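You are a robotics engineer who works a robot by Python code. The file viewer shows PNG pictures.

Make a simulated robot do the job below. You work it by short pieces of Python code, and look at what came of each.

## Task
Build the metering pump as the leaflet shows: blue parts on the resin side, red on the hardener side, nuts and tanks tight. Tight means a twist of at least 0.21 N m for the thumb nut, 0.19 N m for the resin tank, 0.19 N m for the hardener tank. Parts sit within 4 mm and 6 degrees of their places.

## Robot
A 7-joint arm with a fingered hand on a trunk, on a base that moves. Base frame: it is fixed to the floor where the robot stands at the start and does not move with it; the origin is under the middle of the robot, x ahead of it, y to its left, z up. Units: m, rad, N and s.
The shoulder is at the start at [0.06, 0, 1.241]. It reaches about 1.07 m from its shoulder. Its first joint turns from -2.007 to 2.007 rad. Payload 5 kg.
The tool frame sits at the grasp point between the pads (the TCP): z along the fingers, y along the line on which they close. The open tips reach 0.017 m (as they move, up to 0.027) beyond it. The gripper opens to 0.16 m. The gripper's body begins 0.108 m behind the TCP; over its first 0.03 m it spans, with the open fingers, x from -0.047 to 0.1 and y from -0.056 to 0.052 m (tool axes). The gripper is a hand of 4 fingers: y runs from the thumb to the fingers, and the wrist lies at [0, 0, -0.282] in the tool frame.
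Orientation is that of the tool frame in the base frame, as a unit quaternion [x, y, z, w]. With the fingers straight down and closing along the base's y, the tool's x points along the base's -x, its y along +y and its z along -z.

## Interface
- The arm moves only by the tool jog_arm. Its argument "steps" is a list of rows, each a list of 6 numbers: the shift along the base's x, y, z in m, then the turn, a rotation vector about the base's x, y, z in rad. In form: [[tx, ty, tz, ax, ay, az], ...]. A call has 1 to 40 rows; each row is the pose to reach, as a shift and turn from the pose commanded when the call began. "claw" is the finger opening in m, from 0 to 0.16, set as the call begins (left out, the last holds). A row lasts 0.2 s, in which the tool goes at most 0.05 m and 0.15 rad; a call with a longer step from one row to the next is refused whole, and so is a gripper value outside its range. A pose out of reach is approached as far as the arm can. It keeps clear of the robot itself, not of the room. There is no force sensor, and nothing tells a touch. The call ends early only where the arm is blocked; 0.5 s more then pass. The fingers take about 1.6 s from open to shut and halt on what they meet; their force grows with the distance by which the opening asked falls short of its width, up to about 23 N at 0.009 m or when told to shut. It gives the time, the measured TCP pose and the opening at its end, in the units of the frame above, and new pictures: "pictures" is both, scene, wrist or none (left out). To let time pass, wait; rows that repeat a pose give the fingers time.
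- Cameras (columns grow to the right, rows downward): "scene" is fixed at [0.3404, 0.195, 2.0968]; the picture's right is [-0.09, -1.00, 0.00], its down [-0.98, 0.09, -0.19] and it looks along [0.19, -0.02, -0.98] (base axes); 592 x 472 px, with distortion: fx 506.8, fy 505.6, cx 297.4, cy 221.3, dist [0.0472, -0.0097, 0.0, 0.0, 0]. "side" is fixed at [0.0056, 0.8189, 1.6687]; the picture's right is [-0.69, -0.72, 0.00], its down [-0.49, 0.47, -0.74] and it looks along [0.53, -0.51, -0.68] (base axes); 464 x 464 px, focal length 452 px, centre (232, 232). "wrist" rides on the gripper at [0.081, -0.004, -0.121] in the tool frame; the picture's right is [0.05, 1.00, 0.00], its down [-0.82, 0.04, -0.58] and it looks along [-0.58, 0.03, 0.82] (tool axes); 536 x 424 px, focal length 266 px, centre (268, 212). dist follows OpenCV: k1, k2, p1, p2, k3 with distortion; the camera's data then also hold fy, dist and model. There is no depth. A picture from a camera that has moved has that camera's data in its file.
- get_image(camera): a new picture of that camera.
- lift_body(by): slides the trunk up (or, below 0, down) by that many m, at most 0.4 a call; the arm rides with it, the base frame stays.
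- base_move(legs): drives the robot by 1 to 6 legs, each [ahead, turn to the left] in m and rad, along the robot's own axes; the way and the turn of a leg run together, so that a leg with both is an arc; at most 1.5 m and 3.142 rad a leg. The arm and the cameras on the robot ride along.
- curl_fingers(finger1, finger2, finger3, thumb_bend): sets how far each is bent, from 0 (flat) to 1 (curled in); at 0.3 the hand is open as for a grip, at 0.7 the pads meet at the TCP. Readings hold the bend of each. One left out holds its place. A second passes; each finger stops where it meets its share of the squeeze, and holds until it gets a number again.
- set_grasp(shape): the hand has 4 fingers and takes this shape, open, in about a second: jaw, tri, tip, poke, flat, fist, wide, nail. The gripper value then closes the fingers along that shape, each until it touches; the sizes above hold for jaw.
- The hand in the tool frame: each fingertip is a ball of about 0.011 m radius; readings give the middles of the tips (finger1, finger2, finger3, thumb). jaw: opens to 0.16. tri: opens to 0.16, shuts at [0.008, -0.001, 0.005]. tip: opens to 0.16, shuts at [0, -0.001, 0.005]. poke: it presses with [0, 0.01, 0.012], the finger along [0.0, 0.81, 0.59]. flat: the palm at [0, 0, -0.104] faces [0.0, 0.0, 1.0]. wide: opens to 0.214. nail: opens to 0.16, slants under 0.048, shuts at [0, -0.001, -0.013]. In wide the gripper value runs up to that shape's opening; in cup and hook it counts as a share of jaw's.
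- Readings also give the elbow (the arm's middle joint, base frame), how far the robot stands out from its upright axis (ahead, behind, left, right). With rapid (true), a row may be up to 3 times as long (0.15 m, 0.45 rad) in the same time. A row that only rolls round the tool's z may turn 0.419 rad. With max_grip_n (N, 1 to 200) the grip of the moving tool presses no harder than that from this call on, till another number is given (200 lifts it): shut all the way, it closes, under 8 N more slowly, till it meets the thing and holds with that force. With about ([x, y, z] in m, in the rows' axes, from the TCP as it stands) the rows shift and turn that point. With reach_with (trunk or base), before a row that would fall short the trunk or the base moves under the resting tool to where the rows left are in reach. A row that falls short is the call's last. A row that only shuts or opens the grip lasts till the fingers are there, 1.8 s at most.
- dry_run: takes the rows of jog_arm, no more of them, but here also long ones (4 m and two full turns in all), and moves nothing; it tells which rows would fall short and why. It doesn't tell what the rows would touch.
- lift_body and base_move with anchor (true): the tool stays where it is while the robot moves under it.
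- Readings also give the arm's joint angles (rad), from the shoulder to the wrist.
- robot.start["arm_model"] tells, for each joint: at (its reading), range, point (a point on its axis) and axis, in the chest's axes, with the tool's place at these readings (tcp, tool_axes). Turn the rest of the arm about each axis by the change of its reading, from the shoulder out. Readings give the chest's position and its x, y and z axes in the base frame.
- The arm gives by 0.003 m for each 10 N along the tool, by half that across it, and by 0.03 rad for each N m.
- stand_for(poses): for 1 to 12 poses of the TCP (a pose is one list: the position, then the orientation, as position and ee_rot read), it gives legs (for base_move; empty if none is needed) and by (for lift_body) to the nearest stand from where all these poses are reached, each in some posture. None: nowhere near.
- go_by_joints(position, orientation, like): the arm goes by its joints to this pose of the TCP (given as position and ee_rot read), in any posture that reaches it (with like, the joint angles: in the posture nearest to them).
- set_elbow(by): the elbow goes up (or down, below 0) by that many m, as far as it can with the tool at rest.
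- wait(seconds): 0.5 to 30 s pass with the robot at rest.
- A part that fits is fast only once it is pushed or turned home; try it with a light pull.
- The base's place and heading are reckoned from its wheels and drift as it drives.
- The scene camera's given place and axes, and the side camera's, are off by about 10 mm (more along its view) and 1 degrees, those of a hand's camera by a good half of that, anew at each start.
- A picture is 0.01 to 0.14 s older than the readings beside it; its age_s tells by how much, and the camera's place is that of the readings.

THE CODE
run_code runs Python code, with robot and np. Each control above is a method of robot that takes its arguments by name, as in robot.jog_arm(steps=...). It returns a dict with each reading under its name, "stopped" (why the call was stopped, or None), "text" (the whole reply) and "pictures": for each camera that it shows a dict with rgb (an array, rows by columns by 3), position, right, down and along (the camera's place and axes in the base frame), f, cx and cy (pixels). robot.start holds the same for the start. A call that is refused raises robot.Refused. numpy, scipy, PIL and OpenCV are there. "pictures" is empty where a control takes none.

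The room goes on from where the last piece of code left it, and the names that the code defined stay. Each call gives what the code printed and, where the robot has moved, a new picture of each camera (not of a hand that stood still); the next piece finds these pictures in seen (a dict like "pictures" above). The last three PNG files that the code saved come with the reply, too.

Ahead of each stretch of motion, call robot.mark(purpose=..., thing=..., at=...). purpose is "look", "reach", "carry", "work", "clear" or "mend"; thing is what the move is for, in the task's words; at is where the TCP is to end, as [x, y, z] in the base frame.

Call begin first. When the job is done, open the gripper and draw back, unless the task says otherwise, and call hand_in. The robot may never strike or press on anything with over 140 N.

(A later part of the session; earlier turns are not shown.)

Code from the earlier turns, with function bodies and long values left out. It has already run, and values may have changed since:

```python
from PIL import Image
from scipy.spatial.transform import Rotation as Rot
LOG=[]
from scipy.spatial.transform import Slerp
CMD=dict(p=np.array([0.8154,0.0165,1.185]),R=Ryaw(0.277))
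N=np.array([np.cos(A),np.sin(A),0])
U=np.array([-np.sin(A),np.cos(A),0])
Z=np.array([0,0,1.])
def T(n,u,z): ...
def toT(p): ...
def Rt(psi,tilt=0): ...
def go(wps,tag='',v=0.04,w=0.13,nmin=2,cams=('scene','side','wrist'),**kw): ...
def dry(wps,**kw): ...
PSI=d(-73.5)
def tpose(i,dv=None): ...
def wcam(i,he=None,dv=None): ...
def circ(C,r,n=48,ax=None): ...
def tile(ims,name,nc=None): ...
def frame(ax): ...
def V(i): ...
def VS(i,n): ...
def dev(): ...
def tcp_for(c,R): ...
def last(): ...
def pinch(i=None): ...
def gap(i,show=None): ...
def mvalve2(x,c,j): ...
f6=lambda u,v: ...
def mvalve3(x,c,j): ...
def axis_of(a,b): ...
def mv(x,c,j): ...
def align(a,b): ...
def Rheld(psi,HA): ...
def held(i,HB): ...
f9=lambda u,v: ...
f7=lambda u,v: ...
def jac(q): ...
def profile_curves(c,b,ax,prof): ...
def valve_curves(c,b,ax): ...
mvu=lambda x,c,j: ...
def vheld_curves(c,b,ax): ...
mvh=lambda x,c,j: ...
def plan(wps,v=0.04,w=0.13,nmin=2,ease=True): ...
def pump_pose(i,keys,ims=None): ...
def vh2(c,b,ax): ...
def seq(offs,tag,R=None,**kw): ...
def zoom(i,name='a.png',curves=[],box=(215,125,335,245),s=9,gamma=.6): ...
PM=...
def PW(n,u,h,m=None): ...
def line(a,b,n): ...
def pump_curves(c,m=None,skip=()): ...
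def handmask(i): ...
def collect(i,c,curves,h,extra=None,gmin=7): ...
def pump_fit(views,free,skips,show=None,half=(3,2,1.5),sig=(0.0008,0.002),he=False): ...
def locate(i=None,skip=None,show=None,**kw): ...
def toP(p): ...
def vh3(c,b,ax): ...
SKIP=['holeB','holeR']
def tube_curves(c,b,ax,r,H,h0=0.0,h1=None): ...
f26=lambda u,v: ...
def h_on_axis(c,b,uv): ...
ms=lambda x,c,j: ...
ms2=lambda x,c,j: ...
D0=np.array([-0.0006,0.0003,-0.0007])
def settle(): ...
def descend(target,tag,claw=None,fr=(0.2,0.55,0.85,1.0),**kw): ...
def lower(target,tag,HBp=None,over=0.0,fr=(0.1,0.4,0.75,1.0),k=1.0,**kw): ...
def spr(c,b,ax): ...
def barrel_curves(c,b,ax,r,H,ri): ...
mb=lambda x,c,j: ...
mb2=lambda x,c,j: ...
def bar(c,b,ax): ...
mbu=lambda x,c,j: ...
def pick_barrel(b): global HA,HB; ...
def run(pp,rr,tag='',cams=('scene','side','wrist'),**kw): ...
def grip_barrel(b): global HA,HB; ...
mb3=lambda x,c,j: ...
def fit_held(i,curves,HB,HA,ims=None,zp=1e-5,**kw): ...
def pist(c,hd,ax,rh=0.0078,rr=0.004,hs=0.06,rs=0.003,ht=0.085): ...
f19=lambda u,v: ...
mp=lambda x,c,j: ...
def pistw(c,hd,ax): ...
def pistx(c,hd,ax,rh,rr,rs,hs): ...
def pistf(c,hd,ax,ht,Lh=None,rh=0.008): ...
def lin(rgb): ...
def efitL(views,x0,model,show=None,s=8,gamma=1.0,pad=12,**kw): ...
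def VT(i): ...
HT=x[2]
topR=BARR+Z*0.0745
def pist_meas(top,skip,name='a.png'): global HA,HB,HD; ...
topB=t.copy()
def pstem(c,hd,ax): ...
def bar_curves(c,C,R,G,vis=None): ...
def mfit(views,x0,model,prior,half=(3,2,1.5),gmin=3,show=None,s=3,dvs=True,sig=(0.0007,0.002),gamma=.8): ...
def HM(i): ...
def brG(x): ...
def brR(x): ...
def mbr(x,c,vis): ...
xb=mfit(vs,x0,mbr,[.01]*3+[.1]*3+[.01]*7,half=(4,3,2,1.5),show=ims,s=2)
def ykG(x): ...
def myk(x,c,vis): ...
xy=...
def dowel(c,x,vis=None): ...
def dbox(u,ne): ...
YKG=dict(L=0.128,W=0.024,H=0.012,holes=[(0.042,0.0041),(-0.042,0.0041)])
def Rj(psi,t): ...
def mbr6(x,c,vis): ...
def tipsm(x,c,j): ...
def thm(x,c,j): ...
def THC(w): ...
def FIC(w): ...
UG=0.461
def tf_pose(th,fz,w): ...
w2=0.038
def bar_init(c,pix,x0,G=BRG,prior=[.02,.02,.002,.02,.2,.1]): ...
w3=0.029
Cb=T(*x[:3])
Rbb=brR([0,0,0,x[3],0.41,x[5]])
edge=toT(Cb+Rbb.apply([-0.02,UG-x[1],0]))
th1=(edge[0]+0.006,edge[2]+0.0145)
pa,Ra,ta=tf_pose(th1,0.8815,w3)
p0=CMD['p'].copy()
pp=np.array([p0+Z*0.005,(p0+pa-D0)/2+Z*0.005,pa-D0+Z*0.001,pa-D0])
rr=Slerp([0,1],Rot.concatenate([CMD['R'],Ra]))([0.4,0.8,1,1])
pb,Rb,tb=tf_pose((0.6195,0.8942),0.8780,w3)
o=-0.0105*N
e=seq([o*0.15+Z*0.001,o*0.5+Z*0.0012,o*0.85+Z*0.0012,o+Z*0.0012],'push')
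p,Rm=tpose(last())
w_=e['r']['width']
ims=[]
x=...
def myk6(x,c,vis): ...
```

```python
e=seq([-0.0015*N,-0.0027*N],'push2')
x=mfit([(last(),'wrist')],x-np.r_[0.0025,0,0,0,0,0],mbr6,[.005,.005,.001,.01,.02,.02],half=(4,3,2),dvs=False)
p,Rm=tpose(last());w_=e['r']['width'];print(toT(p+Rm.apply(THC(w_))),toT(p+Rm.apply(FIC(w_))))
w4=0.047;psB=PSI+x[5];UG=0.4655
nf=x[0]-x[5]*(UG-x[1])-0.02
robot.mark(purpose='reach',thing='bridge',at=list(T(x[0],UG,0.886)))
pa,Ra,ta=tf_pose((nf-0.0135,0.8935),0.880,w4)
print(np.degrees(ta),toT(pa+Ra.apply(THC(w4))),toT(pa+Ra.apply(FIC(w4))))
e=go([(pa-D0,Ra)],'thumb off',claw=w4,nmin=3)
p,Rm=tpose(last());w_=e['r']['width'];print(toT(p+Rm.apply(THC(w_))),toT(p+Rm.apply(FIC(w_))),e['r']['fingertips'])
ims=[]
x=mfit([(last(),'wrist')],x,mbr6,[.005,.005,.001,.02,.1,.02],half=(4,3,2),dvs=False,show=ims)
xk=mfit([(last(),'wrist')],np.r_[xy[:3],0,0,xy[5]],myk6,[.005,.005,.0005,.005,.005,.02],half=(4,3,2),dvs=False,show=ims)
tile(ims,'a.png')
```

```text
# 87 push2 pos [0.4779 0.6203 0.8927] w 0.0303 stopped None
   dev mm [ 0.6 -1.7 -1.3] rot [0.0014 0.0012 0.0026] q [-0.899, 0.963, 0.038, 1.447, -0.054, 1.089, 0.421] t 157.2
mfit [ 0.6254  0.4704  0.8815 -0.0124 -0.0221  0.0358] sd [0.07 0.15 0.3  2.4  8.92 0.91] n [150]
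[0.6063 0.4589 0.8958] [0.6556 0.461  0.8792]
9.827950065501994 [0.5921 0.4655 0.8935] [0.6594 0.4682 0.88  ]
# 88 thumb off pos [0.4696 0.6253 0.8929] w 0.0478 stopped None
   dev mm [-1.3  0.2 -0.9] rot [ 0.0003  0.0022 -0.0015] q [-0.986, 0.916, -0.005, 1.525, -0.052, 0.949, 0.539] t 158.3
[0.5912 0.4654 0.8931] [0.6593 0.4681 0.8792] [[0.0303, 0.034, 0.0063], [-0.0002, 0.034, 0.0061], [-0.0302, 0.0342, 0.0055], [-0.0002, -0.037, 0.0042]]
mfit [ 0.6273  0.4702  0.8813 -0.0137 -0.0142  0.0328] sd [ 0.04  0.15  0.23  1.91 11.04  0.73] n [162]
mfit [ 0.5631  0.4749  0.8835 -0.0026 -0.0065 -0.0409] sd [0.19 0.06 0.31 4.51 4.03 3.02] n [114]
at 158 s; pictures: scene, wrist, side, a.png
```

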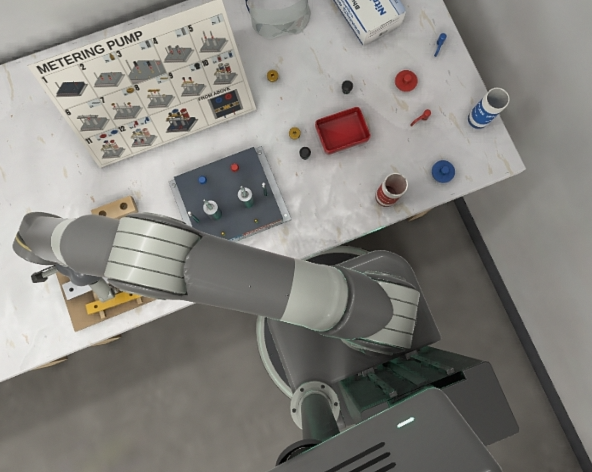

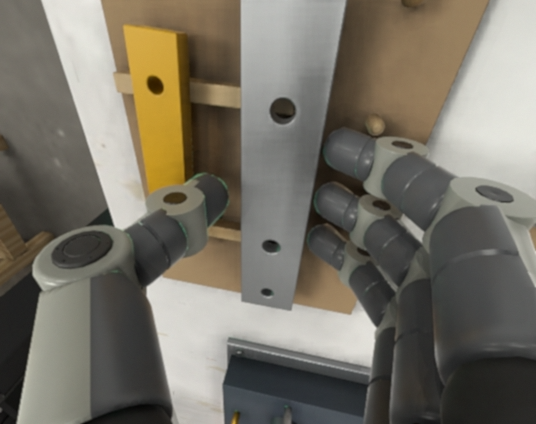

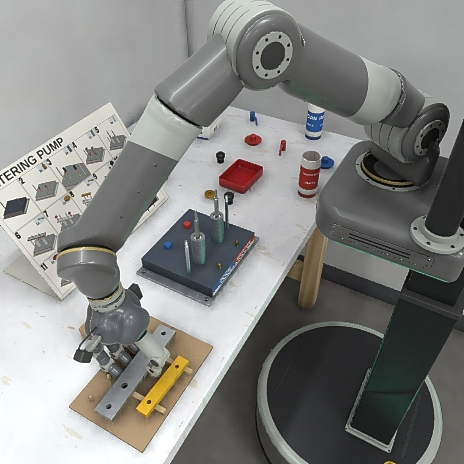

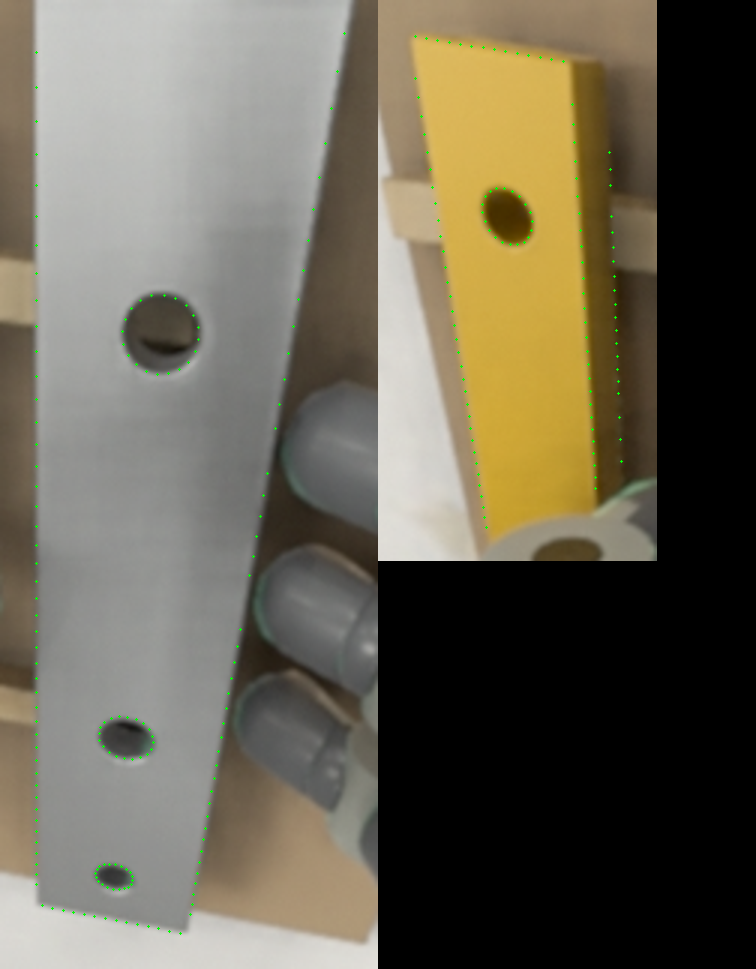

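```python
psB=PSI+x[5];nf=x[0]-x[5]*(UG-x[1])-0.02
pb,Rb,tb=tf_pose((nf-0.014,0.8787),0.8775,w4)
print(np.degrees(tb),toT(pb+Rb.apply(THC(w4))),toT(pb+Rb.apply(FIC(w4))))
e=go([(pb-D0,Rb)],'bridge straddle',nmin=4)
p,Rm=tpose(last());w_=e['r']['width'];print(toT(p+Rm.apply(THC(w_))),toT(p+Rm.apply(FIC(w_))),e['r']['fingertips'])
ims=[]
x=mfit([(last(),'wrist')],x,mbr6,[.005,.005,.001,.02,.1,.02],half=(4,3,2),dvs=False,show=ims)
xk=mfit([(last(),'wrist')],np.r_[xy[:3],0,0,xy[5]],myk6,[.005,.005,.0005,.005,.005,.02],half=(4,3,2),dvs=False,show=ims)
ft=np.array(e['r']['fingertips'])+[0.001,0,0.0015]
print(brR(x).inv().apply(p+Rm.apply(ft)-T(*x[:3])))
tile(ims,'a.png')
```

```text
-0.5003489396567644 [0.5935 0.4655 0.8787] [0.6622 0.4681 0.8775]
# 89 bridge straddle pos [0.4718 0.6245 0.8849] w 0.0478 stopped None
   dev mm [ 0.  -0.8 -0.6] rot [0.0026 0.002  0.003 ] q [-1.138, 0.876, -0.12, 1.639, -0.04, 0.731, 0.707] t 159.5
[0.5931 0.4646 0.8793] [0.6625 0.4674 0.878 ] [[0.0303, 0.034, 0.0063], [-0.0002, 0.034, 0.0061], [-0.0302, 0.0342, 0.0055], [-0.0002, -0.037, 0.0042]]
mfit [ 0.6278  0.4699  0.8812 -0.0151  0.0025  0.033 ] sd [0.05 0.18 0.21 1.84 9.95 0.8 ] n [165]
mfit [ 0.5632  0.4747  0.8834 -0.0041 -0.0061 -0.0404] sd [0.14 0.06 0.29 4.51 3.97 2.53] n [102]
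[[ 0.0355  0.0267 -0.0028]
 [ 0.0356 -0.0038 -0.0032]
 [ 0.0359 -0.0338 -0.0032]
 [-0.0354 -0.004  -0.002 ]]
at 159 s; pictures: scene, wrist, side, a.png
```

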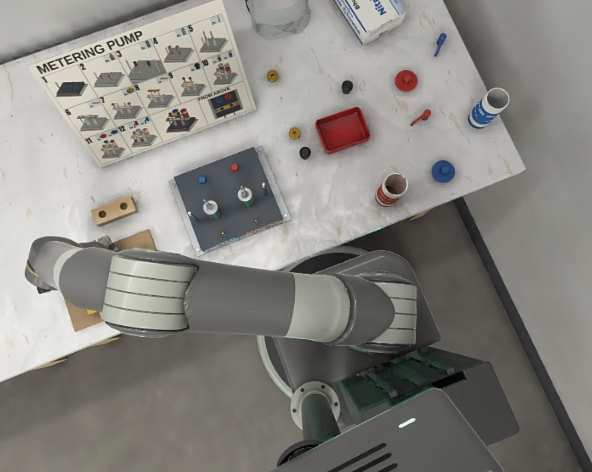

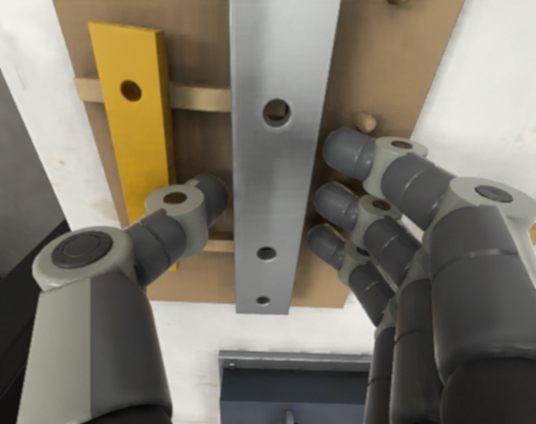

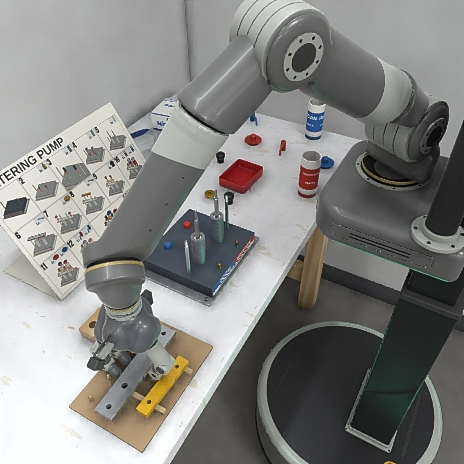

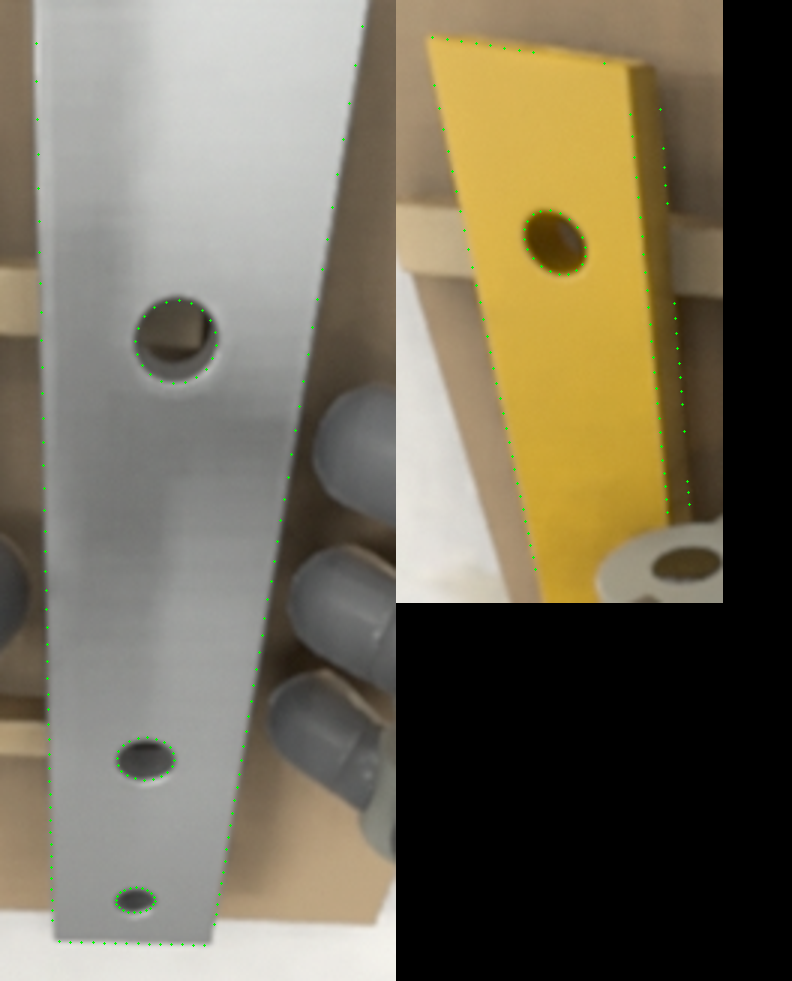

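```python
o=-0.0011*N-0.0013*Z
e=seq([o,o],'bridge grip',claw=0.0,max_grip_n=8)
print(e['r']['fingertips'])
x=mfit([(last(),'wrist')],x,mbr6,[.005,.005,.001,.02,.1,.02],half=(4,3,2),dvs=False)
p,Rm=tpose(last());ft=np.array(e['r']['fingertips'])+[0.001,0,0.0015]
print(brR(x).inv().apply(p+Rm.apply(ft)-T(*x[:3])))
XB0=x.copy();IB0=last()
if 0.034<e['r']['width']<0.043:
    robot.mark(purpose='carry',thing='bridge onto the pistons and tie rods',at=list(PW(0,0,0.088)))
    e=seq([Z*0.0005,Z*0.003,Z*0.010,Z*0.02],'bridge lift',max_grip_n=20)
    print(e['r']['fingertips'])
    ims=[]
    x=mfit([(last(),'wrist')],x+np.r_[0,0,0.02,0,0,0],mbr6,[.005,.005,.003,.02,.1,.02],half=(4,3,2),dvs=False,show=ims);tile(ims,'a.png')
    p,Rm=tpose(last());ft=np.array(e['r']['fingertips'])+[0.001,0,0.0015]
    print(brR(x).inv().apply(p+Rm.apply(ft)-T(*x[:3])))
```

```text
# 90 bridge grip pos [0.4703 0.6254 0.8852] w 0.0359 stopped None
   dev mm [-0.4  0.5  1. ] rot [0.0021 0.0048 0.0046] q [-1.14, 0.876, -0.119, 1.635, -0.042, 0.737, 0.707] t 160.4
[[0.0297, 0.0293, 0.0073], [-0.0005, 0.0287, 0.0065], [-0.0301, 0.0278, 0.0057], [0.0, -0.0331, 0.0038]]
mfit [ 0.6271  0.4704  0.8807 -0.0138  0.0052  0.0294] sd [ 0.05  0.16  0.2   1.68 10.48  0.77] n [144]
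[[ 0.0305  0.0269 -0.0037]
 [ 0.0301 -0.0033 -0.0034]
 [ 0.0294 -0.0329 -0.0032]
 [-0.0317 -0.0033 -0.0013]]
# 91 bridge lift pos [0.4711 0.6249 0.9031] w 0.0375 stopped None
   dev mm [ 0.4 -0.  -1.1] rot [0.0026 0.002  0.003 ] q [-1.143, 0.836, -0.126, 1.656, -0.052, 0.757, 0.703] t 161.6
[[0.0303, 0.0281, 0.0061], [-0.0001, 0.0279, 0.0054], [-0.0303, 0.0273, 0.0055], [-0.0003, -0.0306, 0.0025]]
mfit [ 0.6274  0.4685  0.8998 -0.0167  0.0216  0.0302] sd [ 0.05  0.15  0.21  1.77 10.69  0.67] n [141]
[[ 0.0288  0.0274 -0.003 ]
 [ 0.0288 -0.003  -0.0029]
 [ 0.0284 -0.0332 -0.0036]
 [-0.0298 -0.0036 -0.0017]]
at 162 s; pictures: scene, wrist, side, a.png
```

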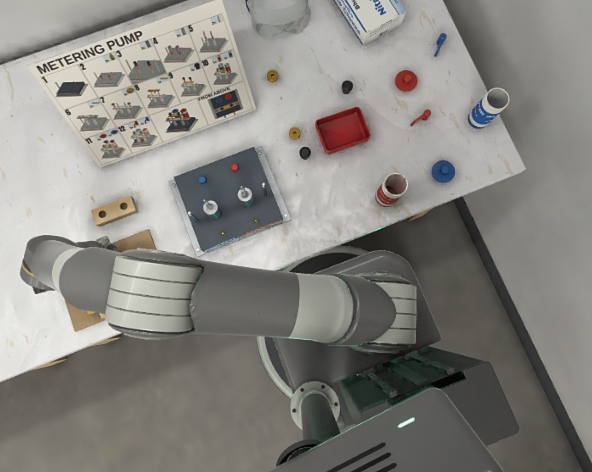

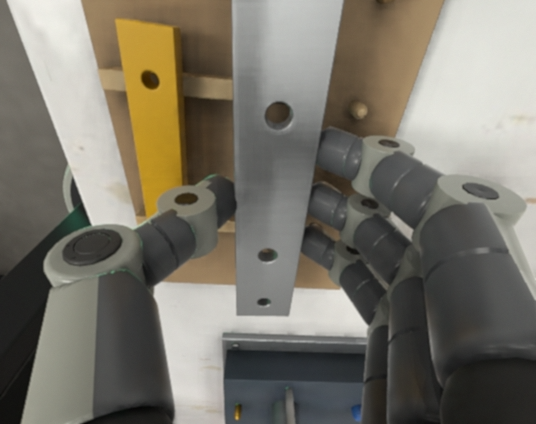

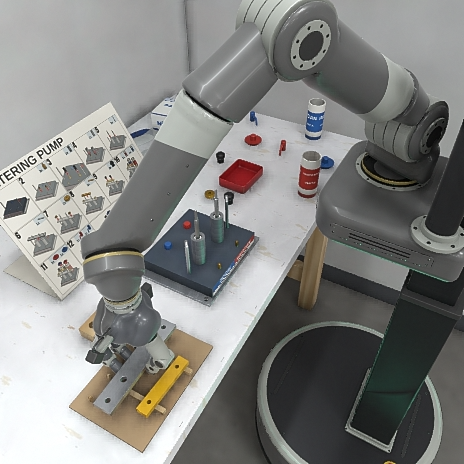

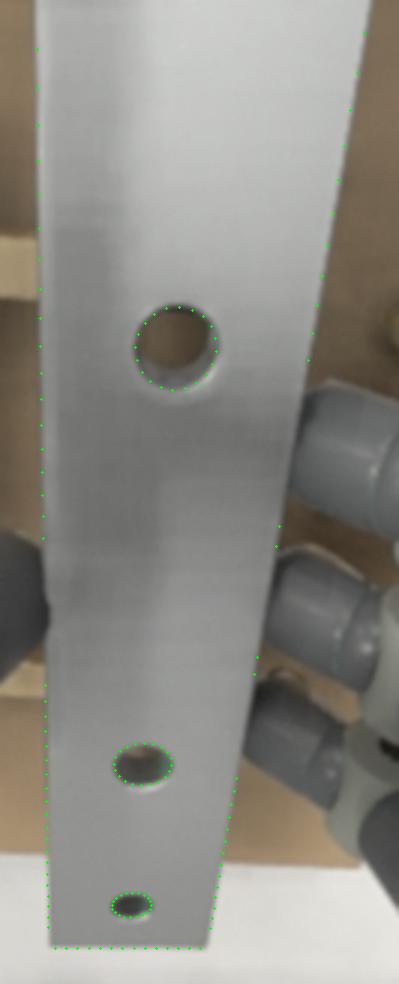

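```python
BRA=brG(xb)
def mbrA(x,c,vis): return bar_curves(c,T(*x[:3]),brR(x),BRA,vis)
for k in (88,89,90): mfit([(k,'wrist')],XB0,mbrA,[.005,.005,.003,.02,.05,.02],half=(3,2,1.5),dvs=False)
def held_bar(i,G,C0,R0,prior=(.003,.003,.002,.02,.02,.02),show=None,half=(3,2,1.5)):
    m=lambda x,c,vis:bar_curves(c,x[:3],R0*Rot.from_rotvec(x[3:]),G,vis)
    x=mfit([(i,'tool')],np.r_[C0,0,0,0],m,prior,half=half,dvs=False,show=show)
    return x[:3],R0*Rot.from_rotvec(x[3:])
p,Rm=tpose(90);Ch=Rm.inv().apply(T(XB0[0],XB0[1],0.882)-p);Rh=Rm.inv()*brR([0,0,0,0,0,XB0[5]])
C90,R90=held_bar(90,BRA,Ch,Rh)
C91,R91=held_bar(91,BRA,Ch,Rh)
print('true level in hand at 90',Ch,'fit',C90,(Rh.inv()*R90).as_rotvec(),'at 91',C91,(Rh.inv()*R91).as_rotvec())
locate(79,skip=SKIP)
for nm,t0 in (('B',topB),('R',topR)):
    ims=[]
    xx=efitL([V(78),V(79),VS(91,'side'),VS(91,'scene')][:2],[t0[0],t0[1],t0[2]-0.003,0,0],lambda x,c,j:pstem(c,x[:3],frame([x[3],x[4],1])),half=(3,2,1.5),gmin=3,prior=[.0005,.0005,.003,.02,.02],show=ims,s=5)
    print(nm,'head top',toP(xx[:3]),'tip',toP(xx[:3]+HT*frame([xx[3],xx[4],1])))
```

```text
mfit [ 0.6275  0.4711  0.8831 -0.0056 -0.0108  0.0327] sd [ 0.04  0.14  0.21  1.86 10.12  0.66] n [162]
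mfit [ 0.6276  0.4709  0.883  -0.0073  0.0005  0.0336] sd [0.04 0.13 0.19 1.69 9.44 0.71] n [164]
mfit [ 0.627   0.4713  0.8824 -0.0061  0.0027  0.0296] sd [0.04 0.14 0.19 1.61 9.43 0.67] n [144]
mfit [ 0.005  -0.0014  0.0026 -0.006   0.0021  0.0003] sd [0.14 0.04 0.18 1.6  8.67 0.67] n [144]
mfit [ 0.0051 -0.0009  0.0016 -0.0094  0.0193  0.0016] sd [0.14 0.05 0.2  1.71 9.21 0.72] n [140]
true level in hand at 90 [ 0.0041 -0.0013  0.003 ] fit [ 0.005  -0.0014  0.0026] [-0.006   0.0021  0.0003] at 91 [ 0.0051 -0.0009  0.0016] [-0.0094  0.0193  0.0016]
loc 79 dv [ 0.5 -0.4  0.2  0.2  0.1  0.1] n 243 med 0.18
fit [ 0.589   0.3659  0.9727 -0.006   0.0035] sd mm [ 0.74  0.8   0.92 12.   13.32] med px 0.14
B head top [-0.0002  0.044   0.0759] tip [-0.0006  0.0444  0.1581]
fit [ 0.6135  0.2844  0.9687 -0.0015  0.0092] sd mm [ 0.3   0.48  0.99 10.57 18.3 ] med px 0.15
R head top [-0.0007 -0.041   0.0719] tip [-0.0006 -0.0403  0.1541]
at 162 s; pictures: none, as the robot has not moved
```

```python
RP=Rot.from_euler('z',PM['yaw'])
BIAS=Rot.from_rotvec([0.006,0,0])
CH=C91.copy();RHb=R91*BIAS
def bar_tool(C,Rw,CH,RHb):
    R=Rw*RHb.inv();return np.array(C)-R.apply(CH),R
def bar_now(i,CH,RHb):
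    p,R=tpose(i);return p+R.apply(CH),R*RHb
tgt,R=bar_tool(PW(0.0002,0,0.172),RP,CH,RHb);p0=CMD['p'].copy()
print(toT(tgt),(R*Rt(PSI).inv()).as_rotvec())
wps=[(p0+Z*0.06-U*0.02,None),(tgt+U*0.19-N*0.02-Z*0.0,R),(tgt+U*0.08+Z*0.012,R),(tgt+Z*0.006,R),(tgt,R)]
dry(wps,v=0.035)
e=go(wps,'bridge over',v=0.035)
ims=[]
C2,R2=held_bar(last(),BRA,C91,R91,show=ims)
print(C2,(R91.inv()*R2).as_rotvec())
sh=[];locate(skip=SKIP+['rodB','thrB','rodR','thrR'],show=sh)
Cw,Rw=bar_now(last(),C2,R2*BIAS);print('bridge',toP(Cw),(RP.inv()*Rw).as_rotvec())
tile(ims+sh,'a.png')
```

```text
[0.6704 0.1345 1.0703] [ 0.0133 -0.0205  0.0151]
15 every row is in reach
fingertips at the last pose, as now bent (base frame): [[0.622, 0.355, 1.064], [0.631, 0.327, 1.064], [0.639, 0.298, 1.064], [0.576, 0.309, 1.066]]
# 92 bridge over pos [0.6038 0.3182 1.0695] w 0.0367 stopped None
   dev mm [-0.8 -1.1 -0.8] rot [0.0007 0.0025 0.0035] q [-0.775, 0.124, -0.302, 2.304, -0.159, 0.812, 0.197] t 165.0
mfit [ 0.0052 -0.001   0.0015 -0.0004  0.0006  0.0029] sd [ 0.12  0.04  0.19  1.82 10.4   0.65] n [137]
[ 0.0052 -0.001   0.0015] [-0.0004  0.0006  0.0029]
loc 92 dv [ 0.  -0.2 -0.3 -0.7  0.3 -0.7] n 91 med 0.08
bridge [-0.0014 -0.0012  0.1714] [0.0004 0.0038 0.0061]
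at 165 s; pictures: scene, wrist, side, a.png
```

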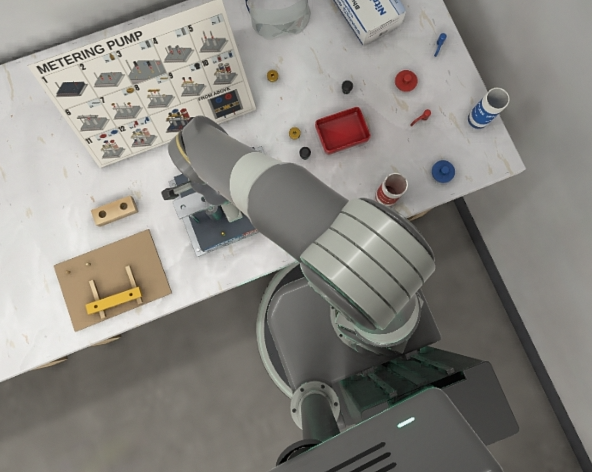

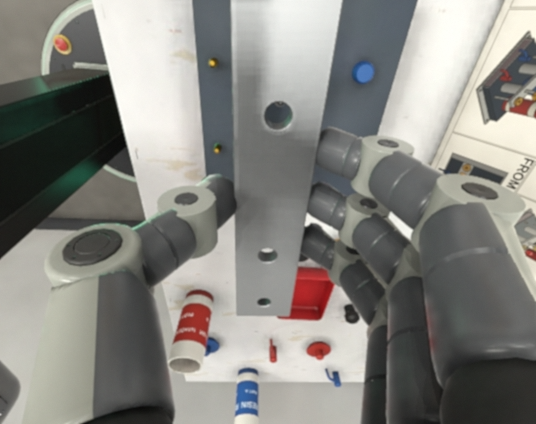

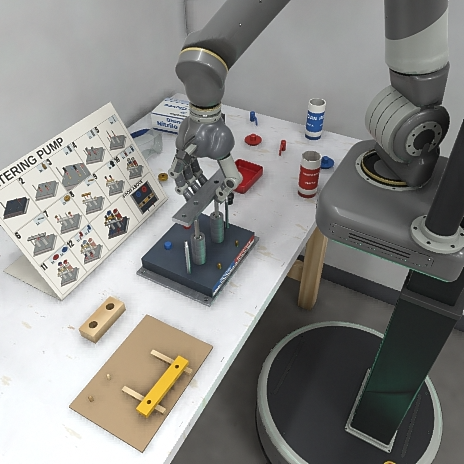

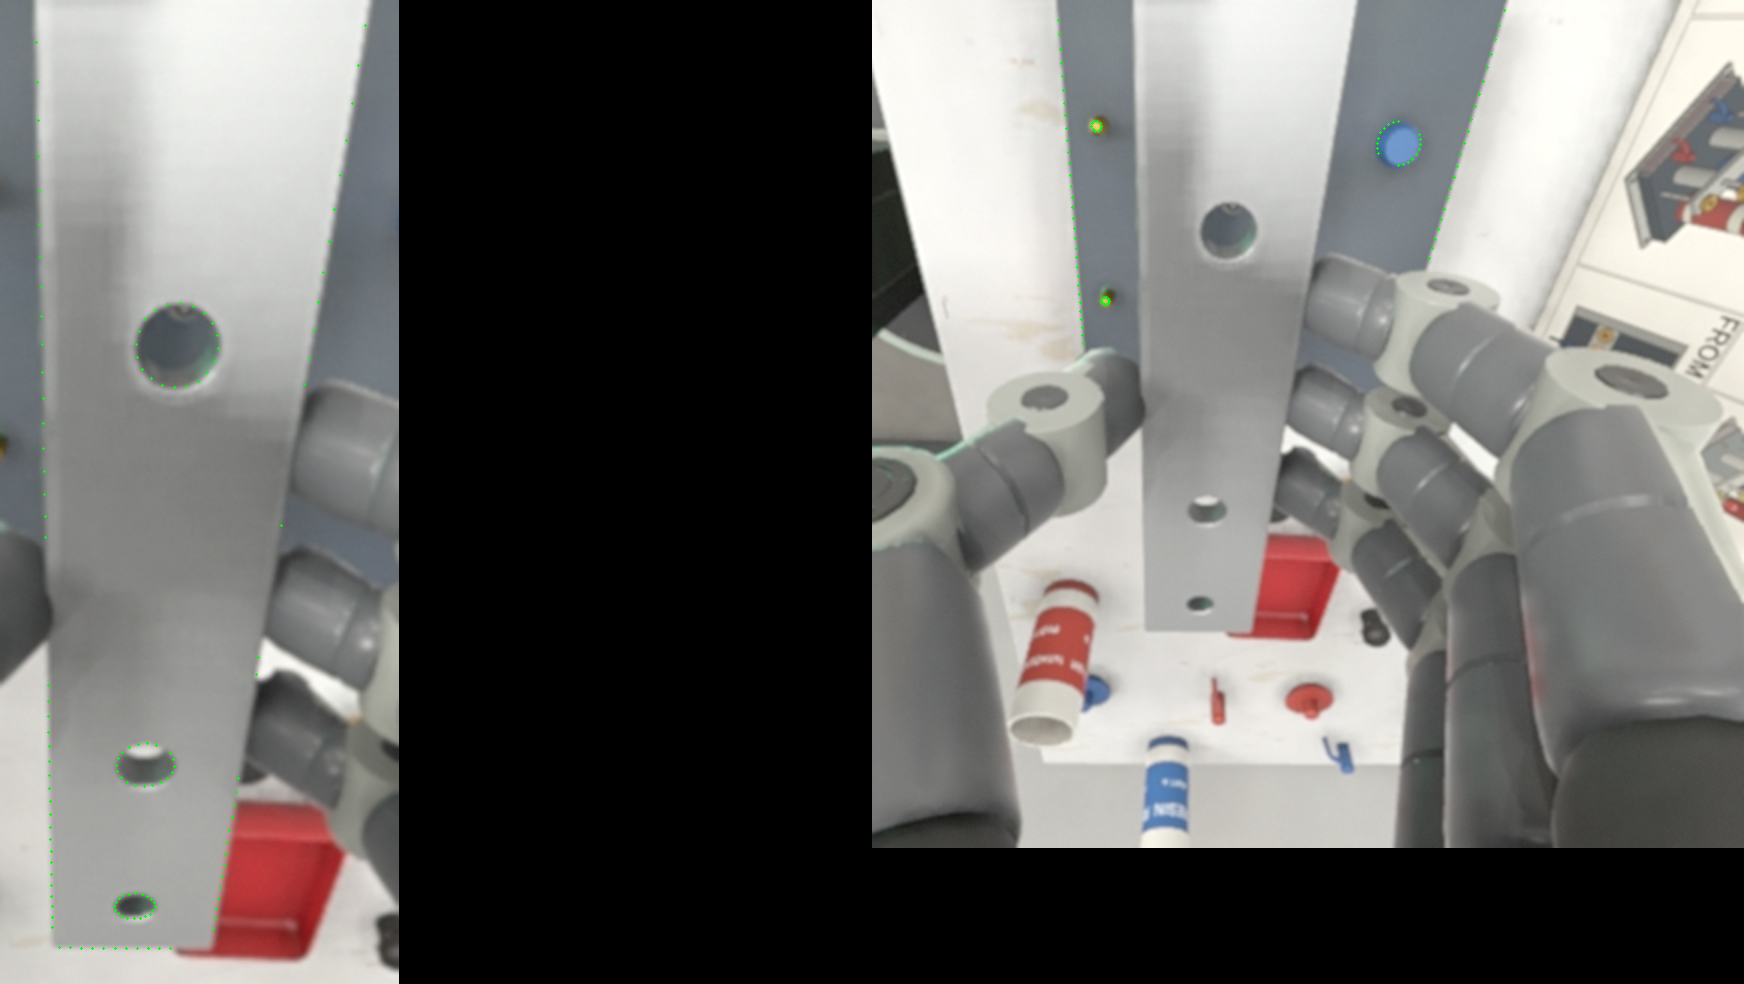

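```python
HG=dict(G=BRA,C=C2,R=R2)
def bar_meas(skip=None,show=None,refit=True,prior=(.002,.002,.001,.01,.01,.02)):
    i=last()
    if refit: HG['C'],HG['R']=held_bar(i,HG['G'],HG['C'],HG['R'],show=show,prior=prior)
    locate(skip=SKIP+['rodB','thrB','rodR','thrR'] if skip is None else skip)
    Cw,Rw=bar_now(i,HG['C'],HG['R']*BIAS);print('bar',(1000*toP(Cw)).round(1),'rot',(RP.inv()*Rw).as_rotvec().round(4),'dev',(1000*dev()).round(1));return Cw,Rw
def bar_lower(Ct,tag,fr=(0.1,0.4,0.75,1.0),k=0.6,krot=(0.5,0.5,1.0),**kw):
    i=last();Cw,Rw=bar_now(i,HG['C'],HG['R']*BIAS)
    dR=Rot.from_rotvec(RP.apply(-(RP.inv()*Rw).as_rotvec()*krot));p,Rm=tpose(i)
    dlt=np.array(Ct)-(p+(dR*Rm).apply(HG['C']))+k*settle();lat=dlt*[1,1,0]
    return seq([lat+Z*dlt[2]*f for f in fr],tag,R=dR*CMD['R'],**kw)
e=bar_lower(PW(0,0,0.1415),'bridge on stems',fr=(0.1,0.3,0.6,0.85,1.0))
ims=[]
Cw,Rw=bar_meas()
i=last();c=wcam(i)
cv=pstem(c,PW(0,0.042,0.0715),Z)[2:5]+pstem(c,PW(0,-0.042,0.0715),Z)[2:5]+[np.vstack(list(bar_curves(c,Cw,Rw*BIAS.inv(),BRA).values()))]
tile([zoom(i,None,cv,box=(245,85,315,165),s=10,gamma=.9),zoom(i,None,cv,box=(232,230,302,310),s=10,gamma=.9)],'a.png')
```

```text
# 93 bridge on stems pos [0.6052 0.3189 1.0384] w 0.0364 stopped None
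   dev mm [-0.3 -1.2 -2. ] rot [-0.0008  0.0028 -0.0004] q [-0.761, 0.197, -0.288, 2.318, -0.094, 0.712, 0.202] t 166.5
mfit [ 0.0053 -0.0011  0.0014 -0.0001  0.0007  0.0001] sd [0.12 0.04 0.2  1.77 6.87 0.66] n [135]
loc 93 dv [ 0.2  0.6 -0.4  0.2 -0.2 -0.2] n 84 med 0.07
bar [  0.1   0.7 140.7] rot [-0.0008  0.0029 -0.0028] dev [-0.9 -0.3 -1.6]
at 167 s; pictures: scene, wrist, side, a.png
```

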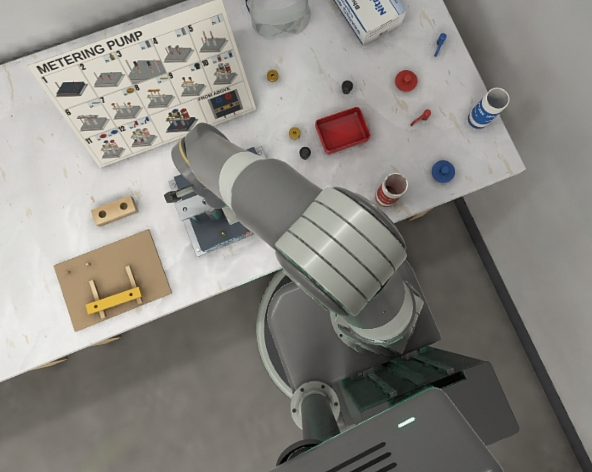

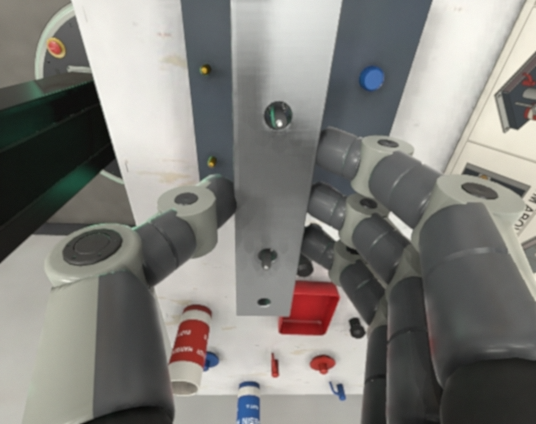

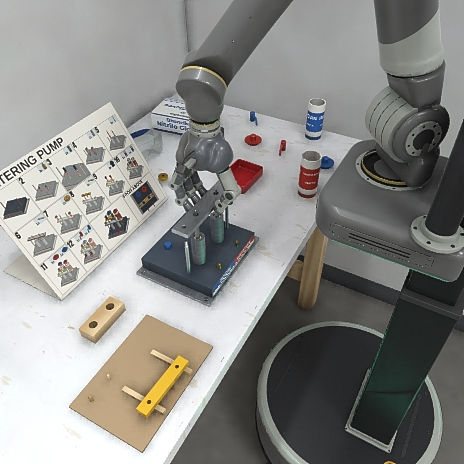

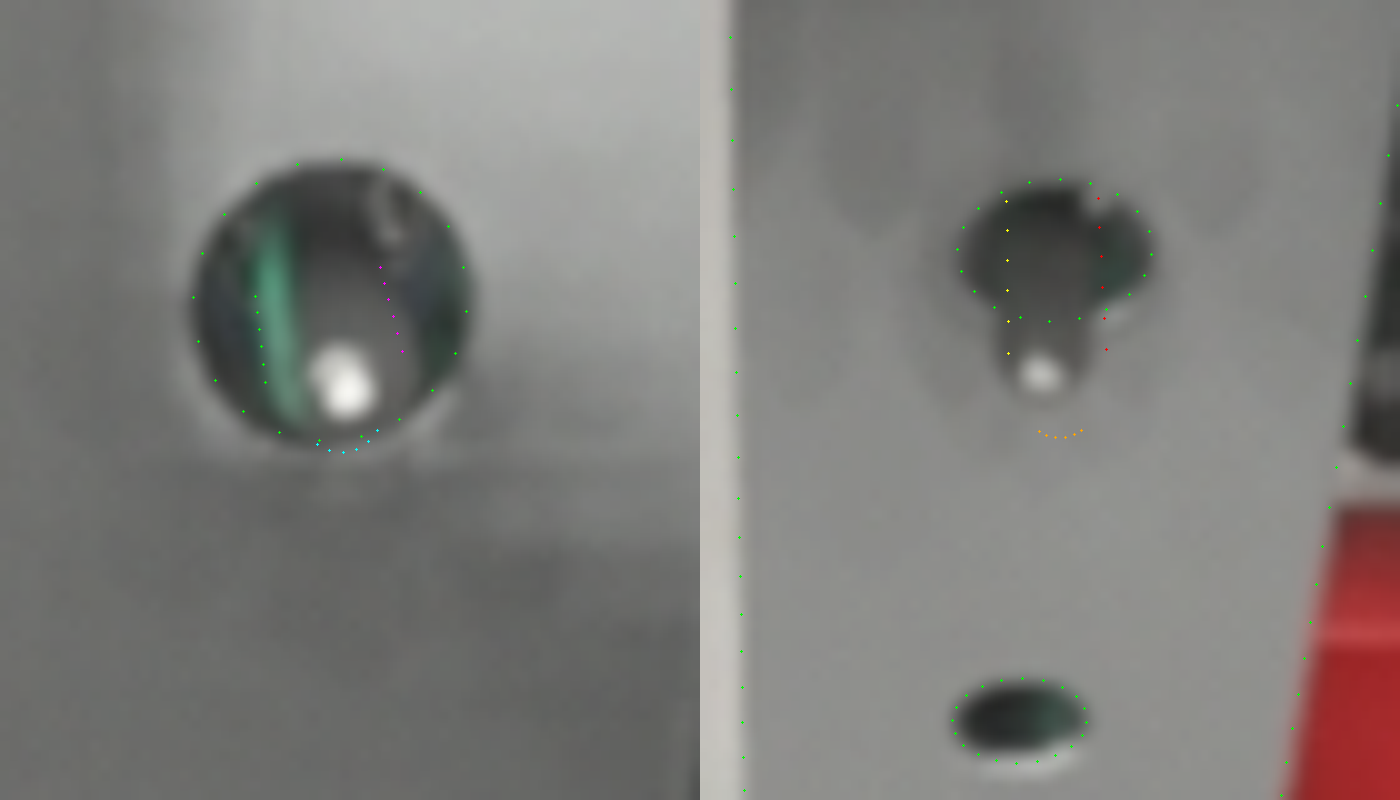

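```python
e=bar_lower(PW(-0.0003,0.0003,0.114),'bridge on rods',fr=(0.08,0.2,0.35,0.6,0.85,1.0),k=0.4)
Cw,Rw=bar_meas()
def bar_view(name='a.png',hd=0.070):
    i=last();c=wcam(i)
    cv=pstem(c,PW(0,0.042,hd),Z)[2:]+pstem(c,PW(0,-0.042,hd),Z)[2:]+[np.vstack(list(bar_curves(c,Cw,Rw*BIAS.inv(),HG['G']).values())),circ(PW(0,-0.0882,0.1008),0.0036,20),circ(PW(0,0.0882,0.1008),0.0036,20)]
    tile([zoom(i,None,cv,box=(245,85,315,205),s=8,gamma=.9),zoom(i,None,cv,box=(232,230,302,380),s=8,gamma=.9),Image.fromarray(LOG[i]['pics']['side']['rgb']).crop((160,170,250,280)).resize((810,990),Image.BICUBIC)],name)
bar_view()
```

```text
# 94 bridge on rods pos [0.6045 0.3193 1.0125] w 0.0364 stopped None
   dev mm [-0.7 -0.1 -1. ] rot [-0.0016  0.0041 -0.0032] q [-0.785, 0.26, -0.319, 2.335, -0.01, 0.627, 0.169] t 168.2
mfit [ 0.0053 -0.0011  0.0015 -0.0008 -0.0007 -0.    ] sd [0.12 0.04 0.18 1.69 7.12 0.69] n [126]
loc 94 dv [-0.4 -0.2  0.2 -0.5  1.   0.6] n 75 med 0.08
bar [ -0.2  -0.3 114.2] rot [-0.0021  0.0029 -0.0029] dev [-0.5 -0.7 -1.1]
at 168 s; pictures: scene, wrist, side
```

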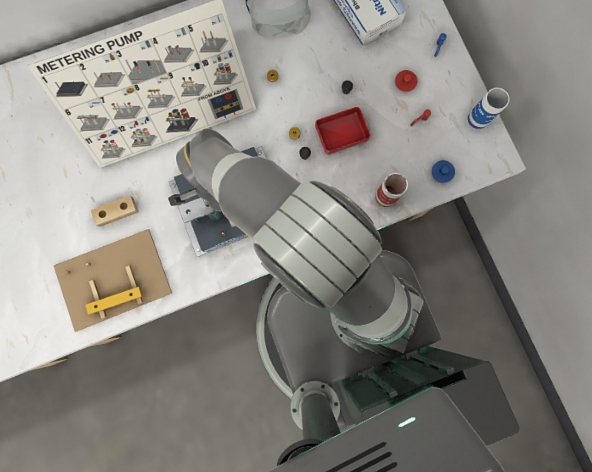

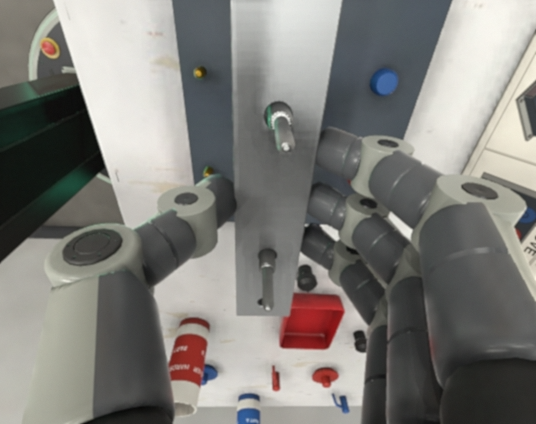

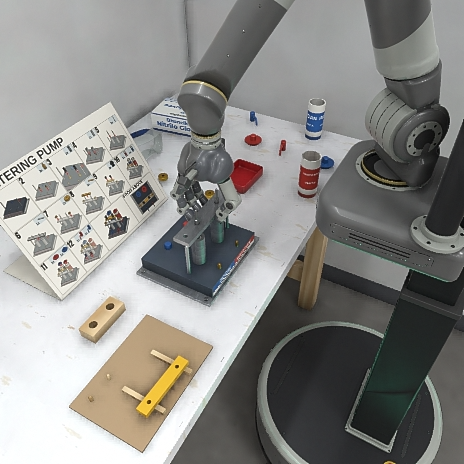

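```python
e=bar_lower(PW(0,0,0.102),'bridge on ties',fr=(0.1,0.3,0.55,0.8,1.0),k=0.2,krot=(0.3,0.3,0.7))
Cw,Rw=bar_meas()
def bar_view(name='a.png',hd=0.070):
    i=last();c=wcam(i)
    cv=pstem(c,PW(0,0.042,hd),Z)[2:]+pstem(c,PW(0,-0.042,hd),Z)[2:]+[np.vstack(list(bar_curves(c,Cw,Rw*BIAS.inv(),HG['G']).values())),circ(PW(0,-0.0882,0.1008),0.0036,20),circ(PW(0,0.0882,0.1008),0.0036,20)]
    tile([zoom(i,None,cv,box=(245,85,320,225),s=7,gamma=.9),zoom(i,None,cv,box=(232,230,307,380),s=7,gamma=.9),Image.fromarray(LOG[i]['pics']['side']['rgb']).crop((165,170,245,280)).resize((640,880),Image.BICUBIC)],name)
bar_view()
```

```text
# 95 bridge on ties pos [0.6061 0.3195 1.0001] w 0.0371 stopped None
   dev mm [ 0.9 -0.2 -1.1] rot [ 0.0011 -0.0004 -0.0008] q [-0.773, 0.29, -0.307, 2.34, 0.019, 0.583, 0.162] t 169.6
mfit [ 0.0054 -0.0013  0.0014  0.0017 -0.0029 -0.0023] sd [0.13 0.04 0.19 1.77 7.49 0.69] n [111]
loc 95 dv [-0.  -0.8  0.  -0.8  0.4 -0.1] n 71 med 0.09
bar [  0.5  -0.1 102. ] rot [ 0.0004 -0.0051 -0.0006] dev [ 0.1 -0.5 -1. ]
at 170 s; pictures: scene, wrist, side, a.png
```

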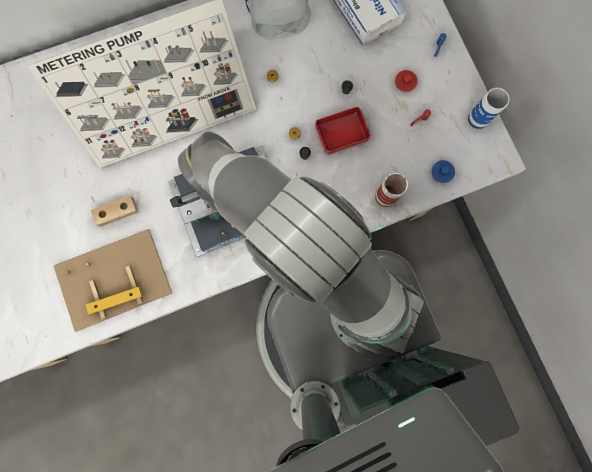

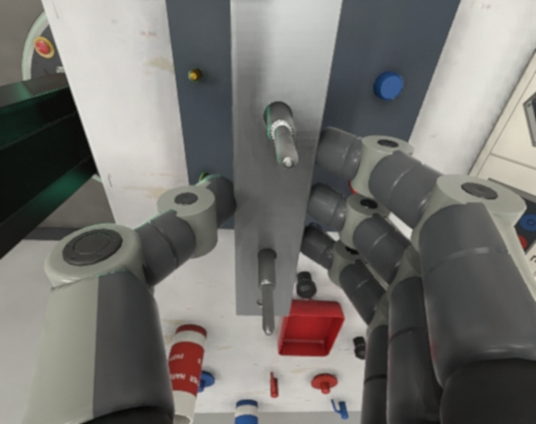

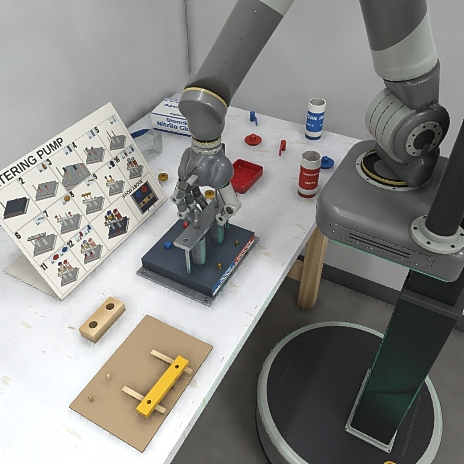

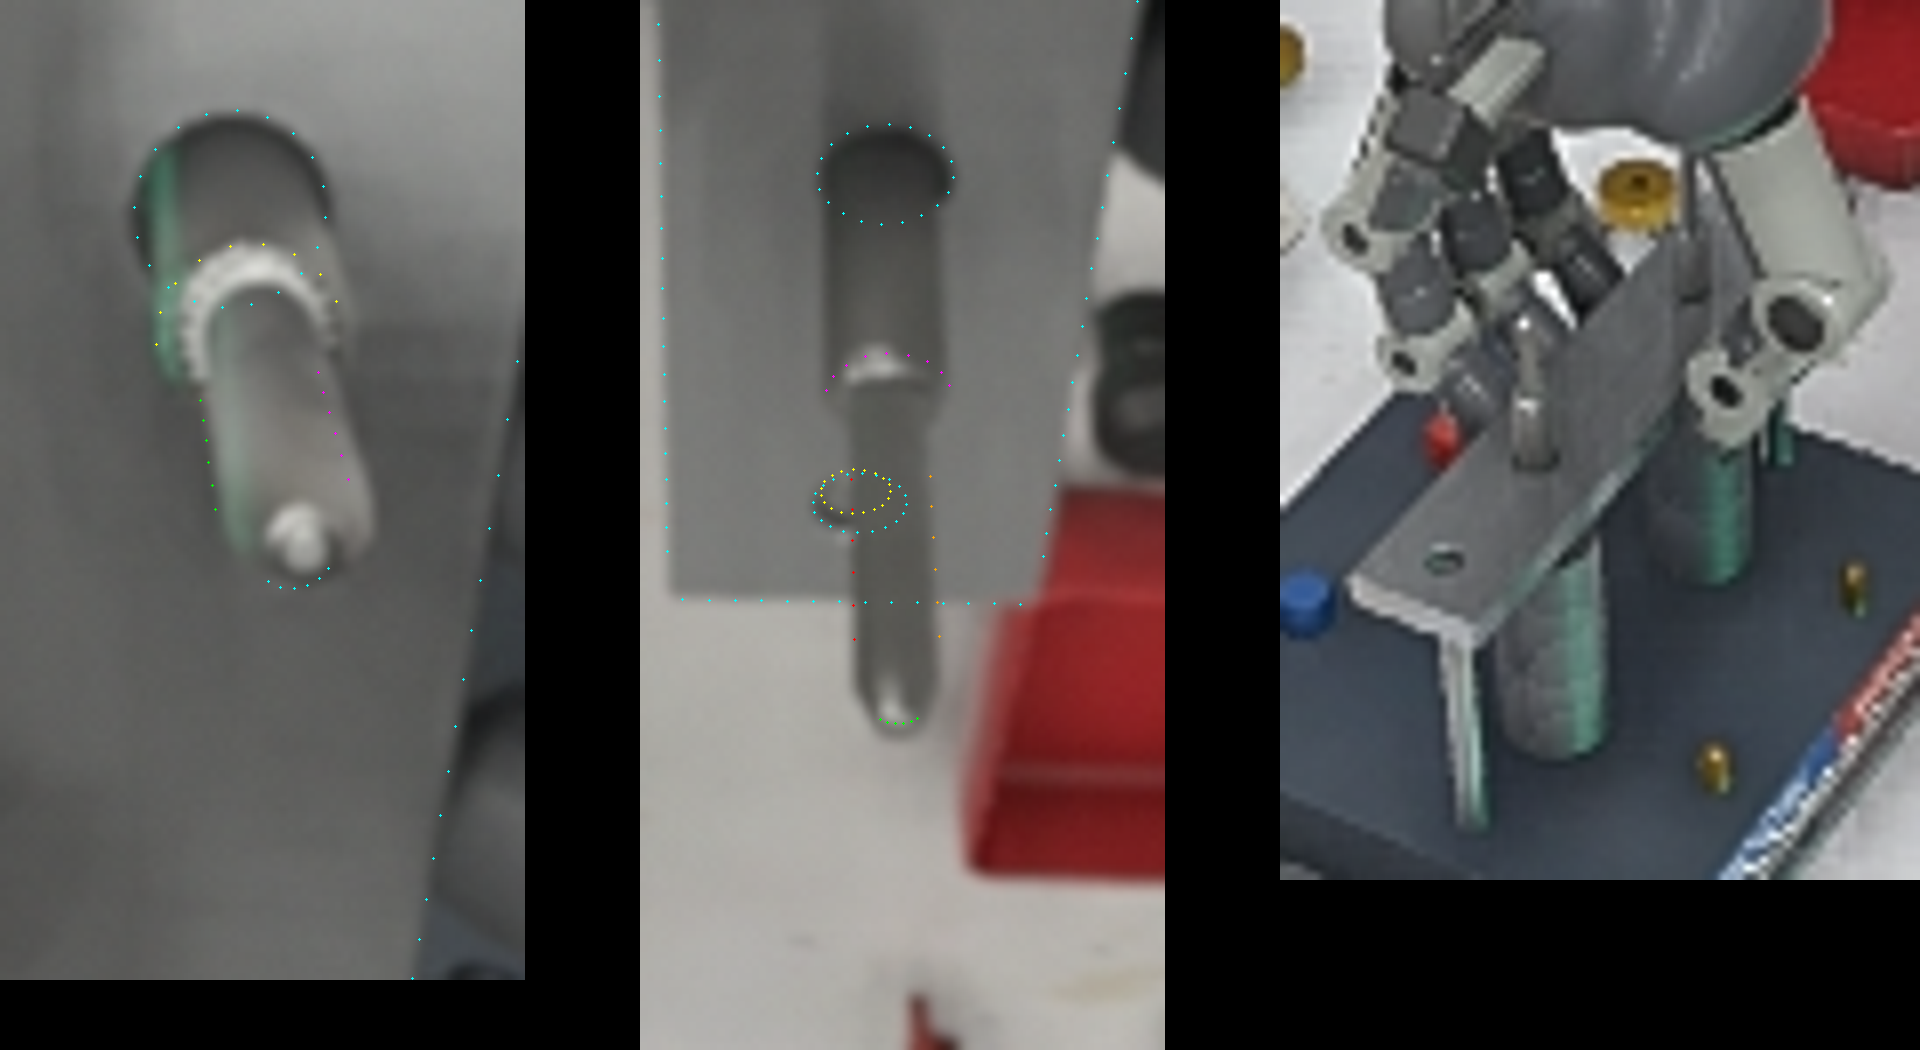

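```python
e=bar_lower(PW(0.0001,0,0.0835),'bridge seat',fr=(0.2,0.5,0.75,0.92,1.0),k=0.0,krot=(0,0,0))
Cw,Rw=bar_meas();bar_view()
```

```text
# 96 bridge seat pos [0.6038 0.3184 0.9834] w 0.0371 stopped None
   dev mm [-1.1 -1.2  0.7] rot [-0.0005  0.0007  0.002 ] q [-0.752, 0.33, -0.284, 2.349, 0.063, 0.525, 0.148] t 170.7
mfit [ 0.0055 -0.0013  0.0011 -0.0033 -0.0032  0.0026] sd [0.13 0.04 0.19 1.87 7.65 0.67] n [117]
loc 96 dv [ 1.  -0.3 -0.6 -0.4  0.3  0. ] n 68 med 0.09
bar [-0.5 -0.3 85.2] rot [-0.0028 -0.0081  0.0035] dev [-0.3 -1.1  0.3]
at 171 s; pictures: scene, wrist, side, a.png
```

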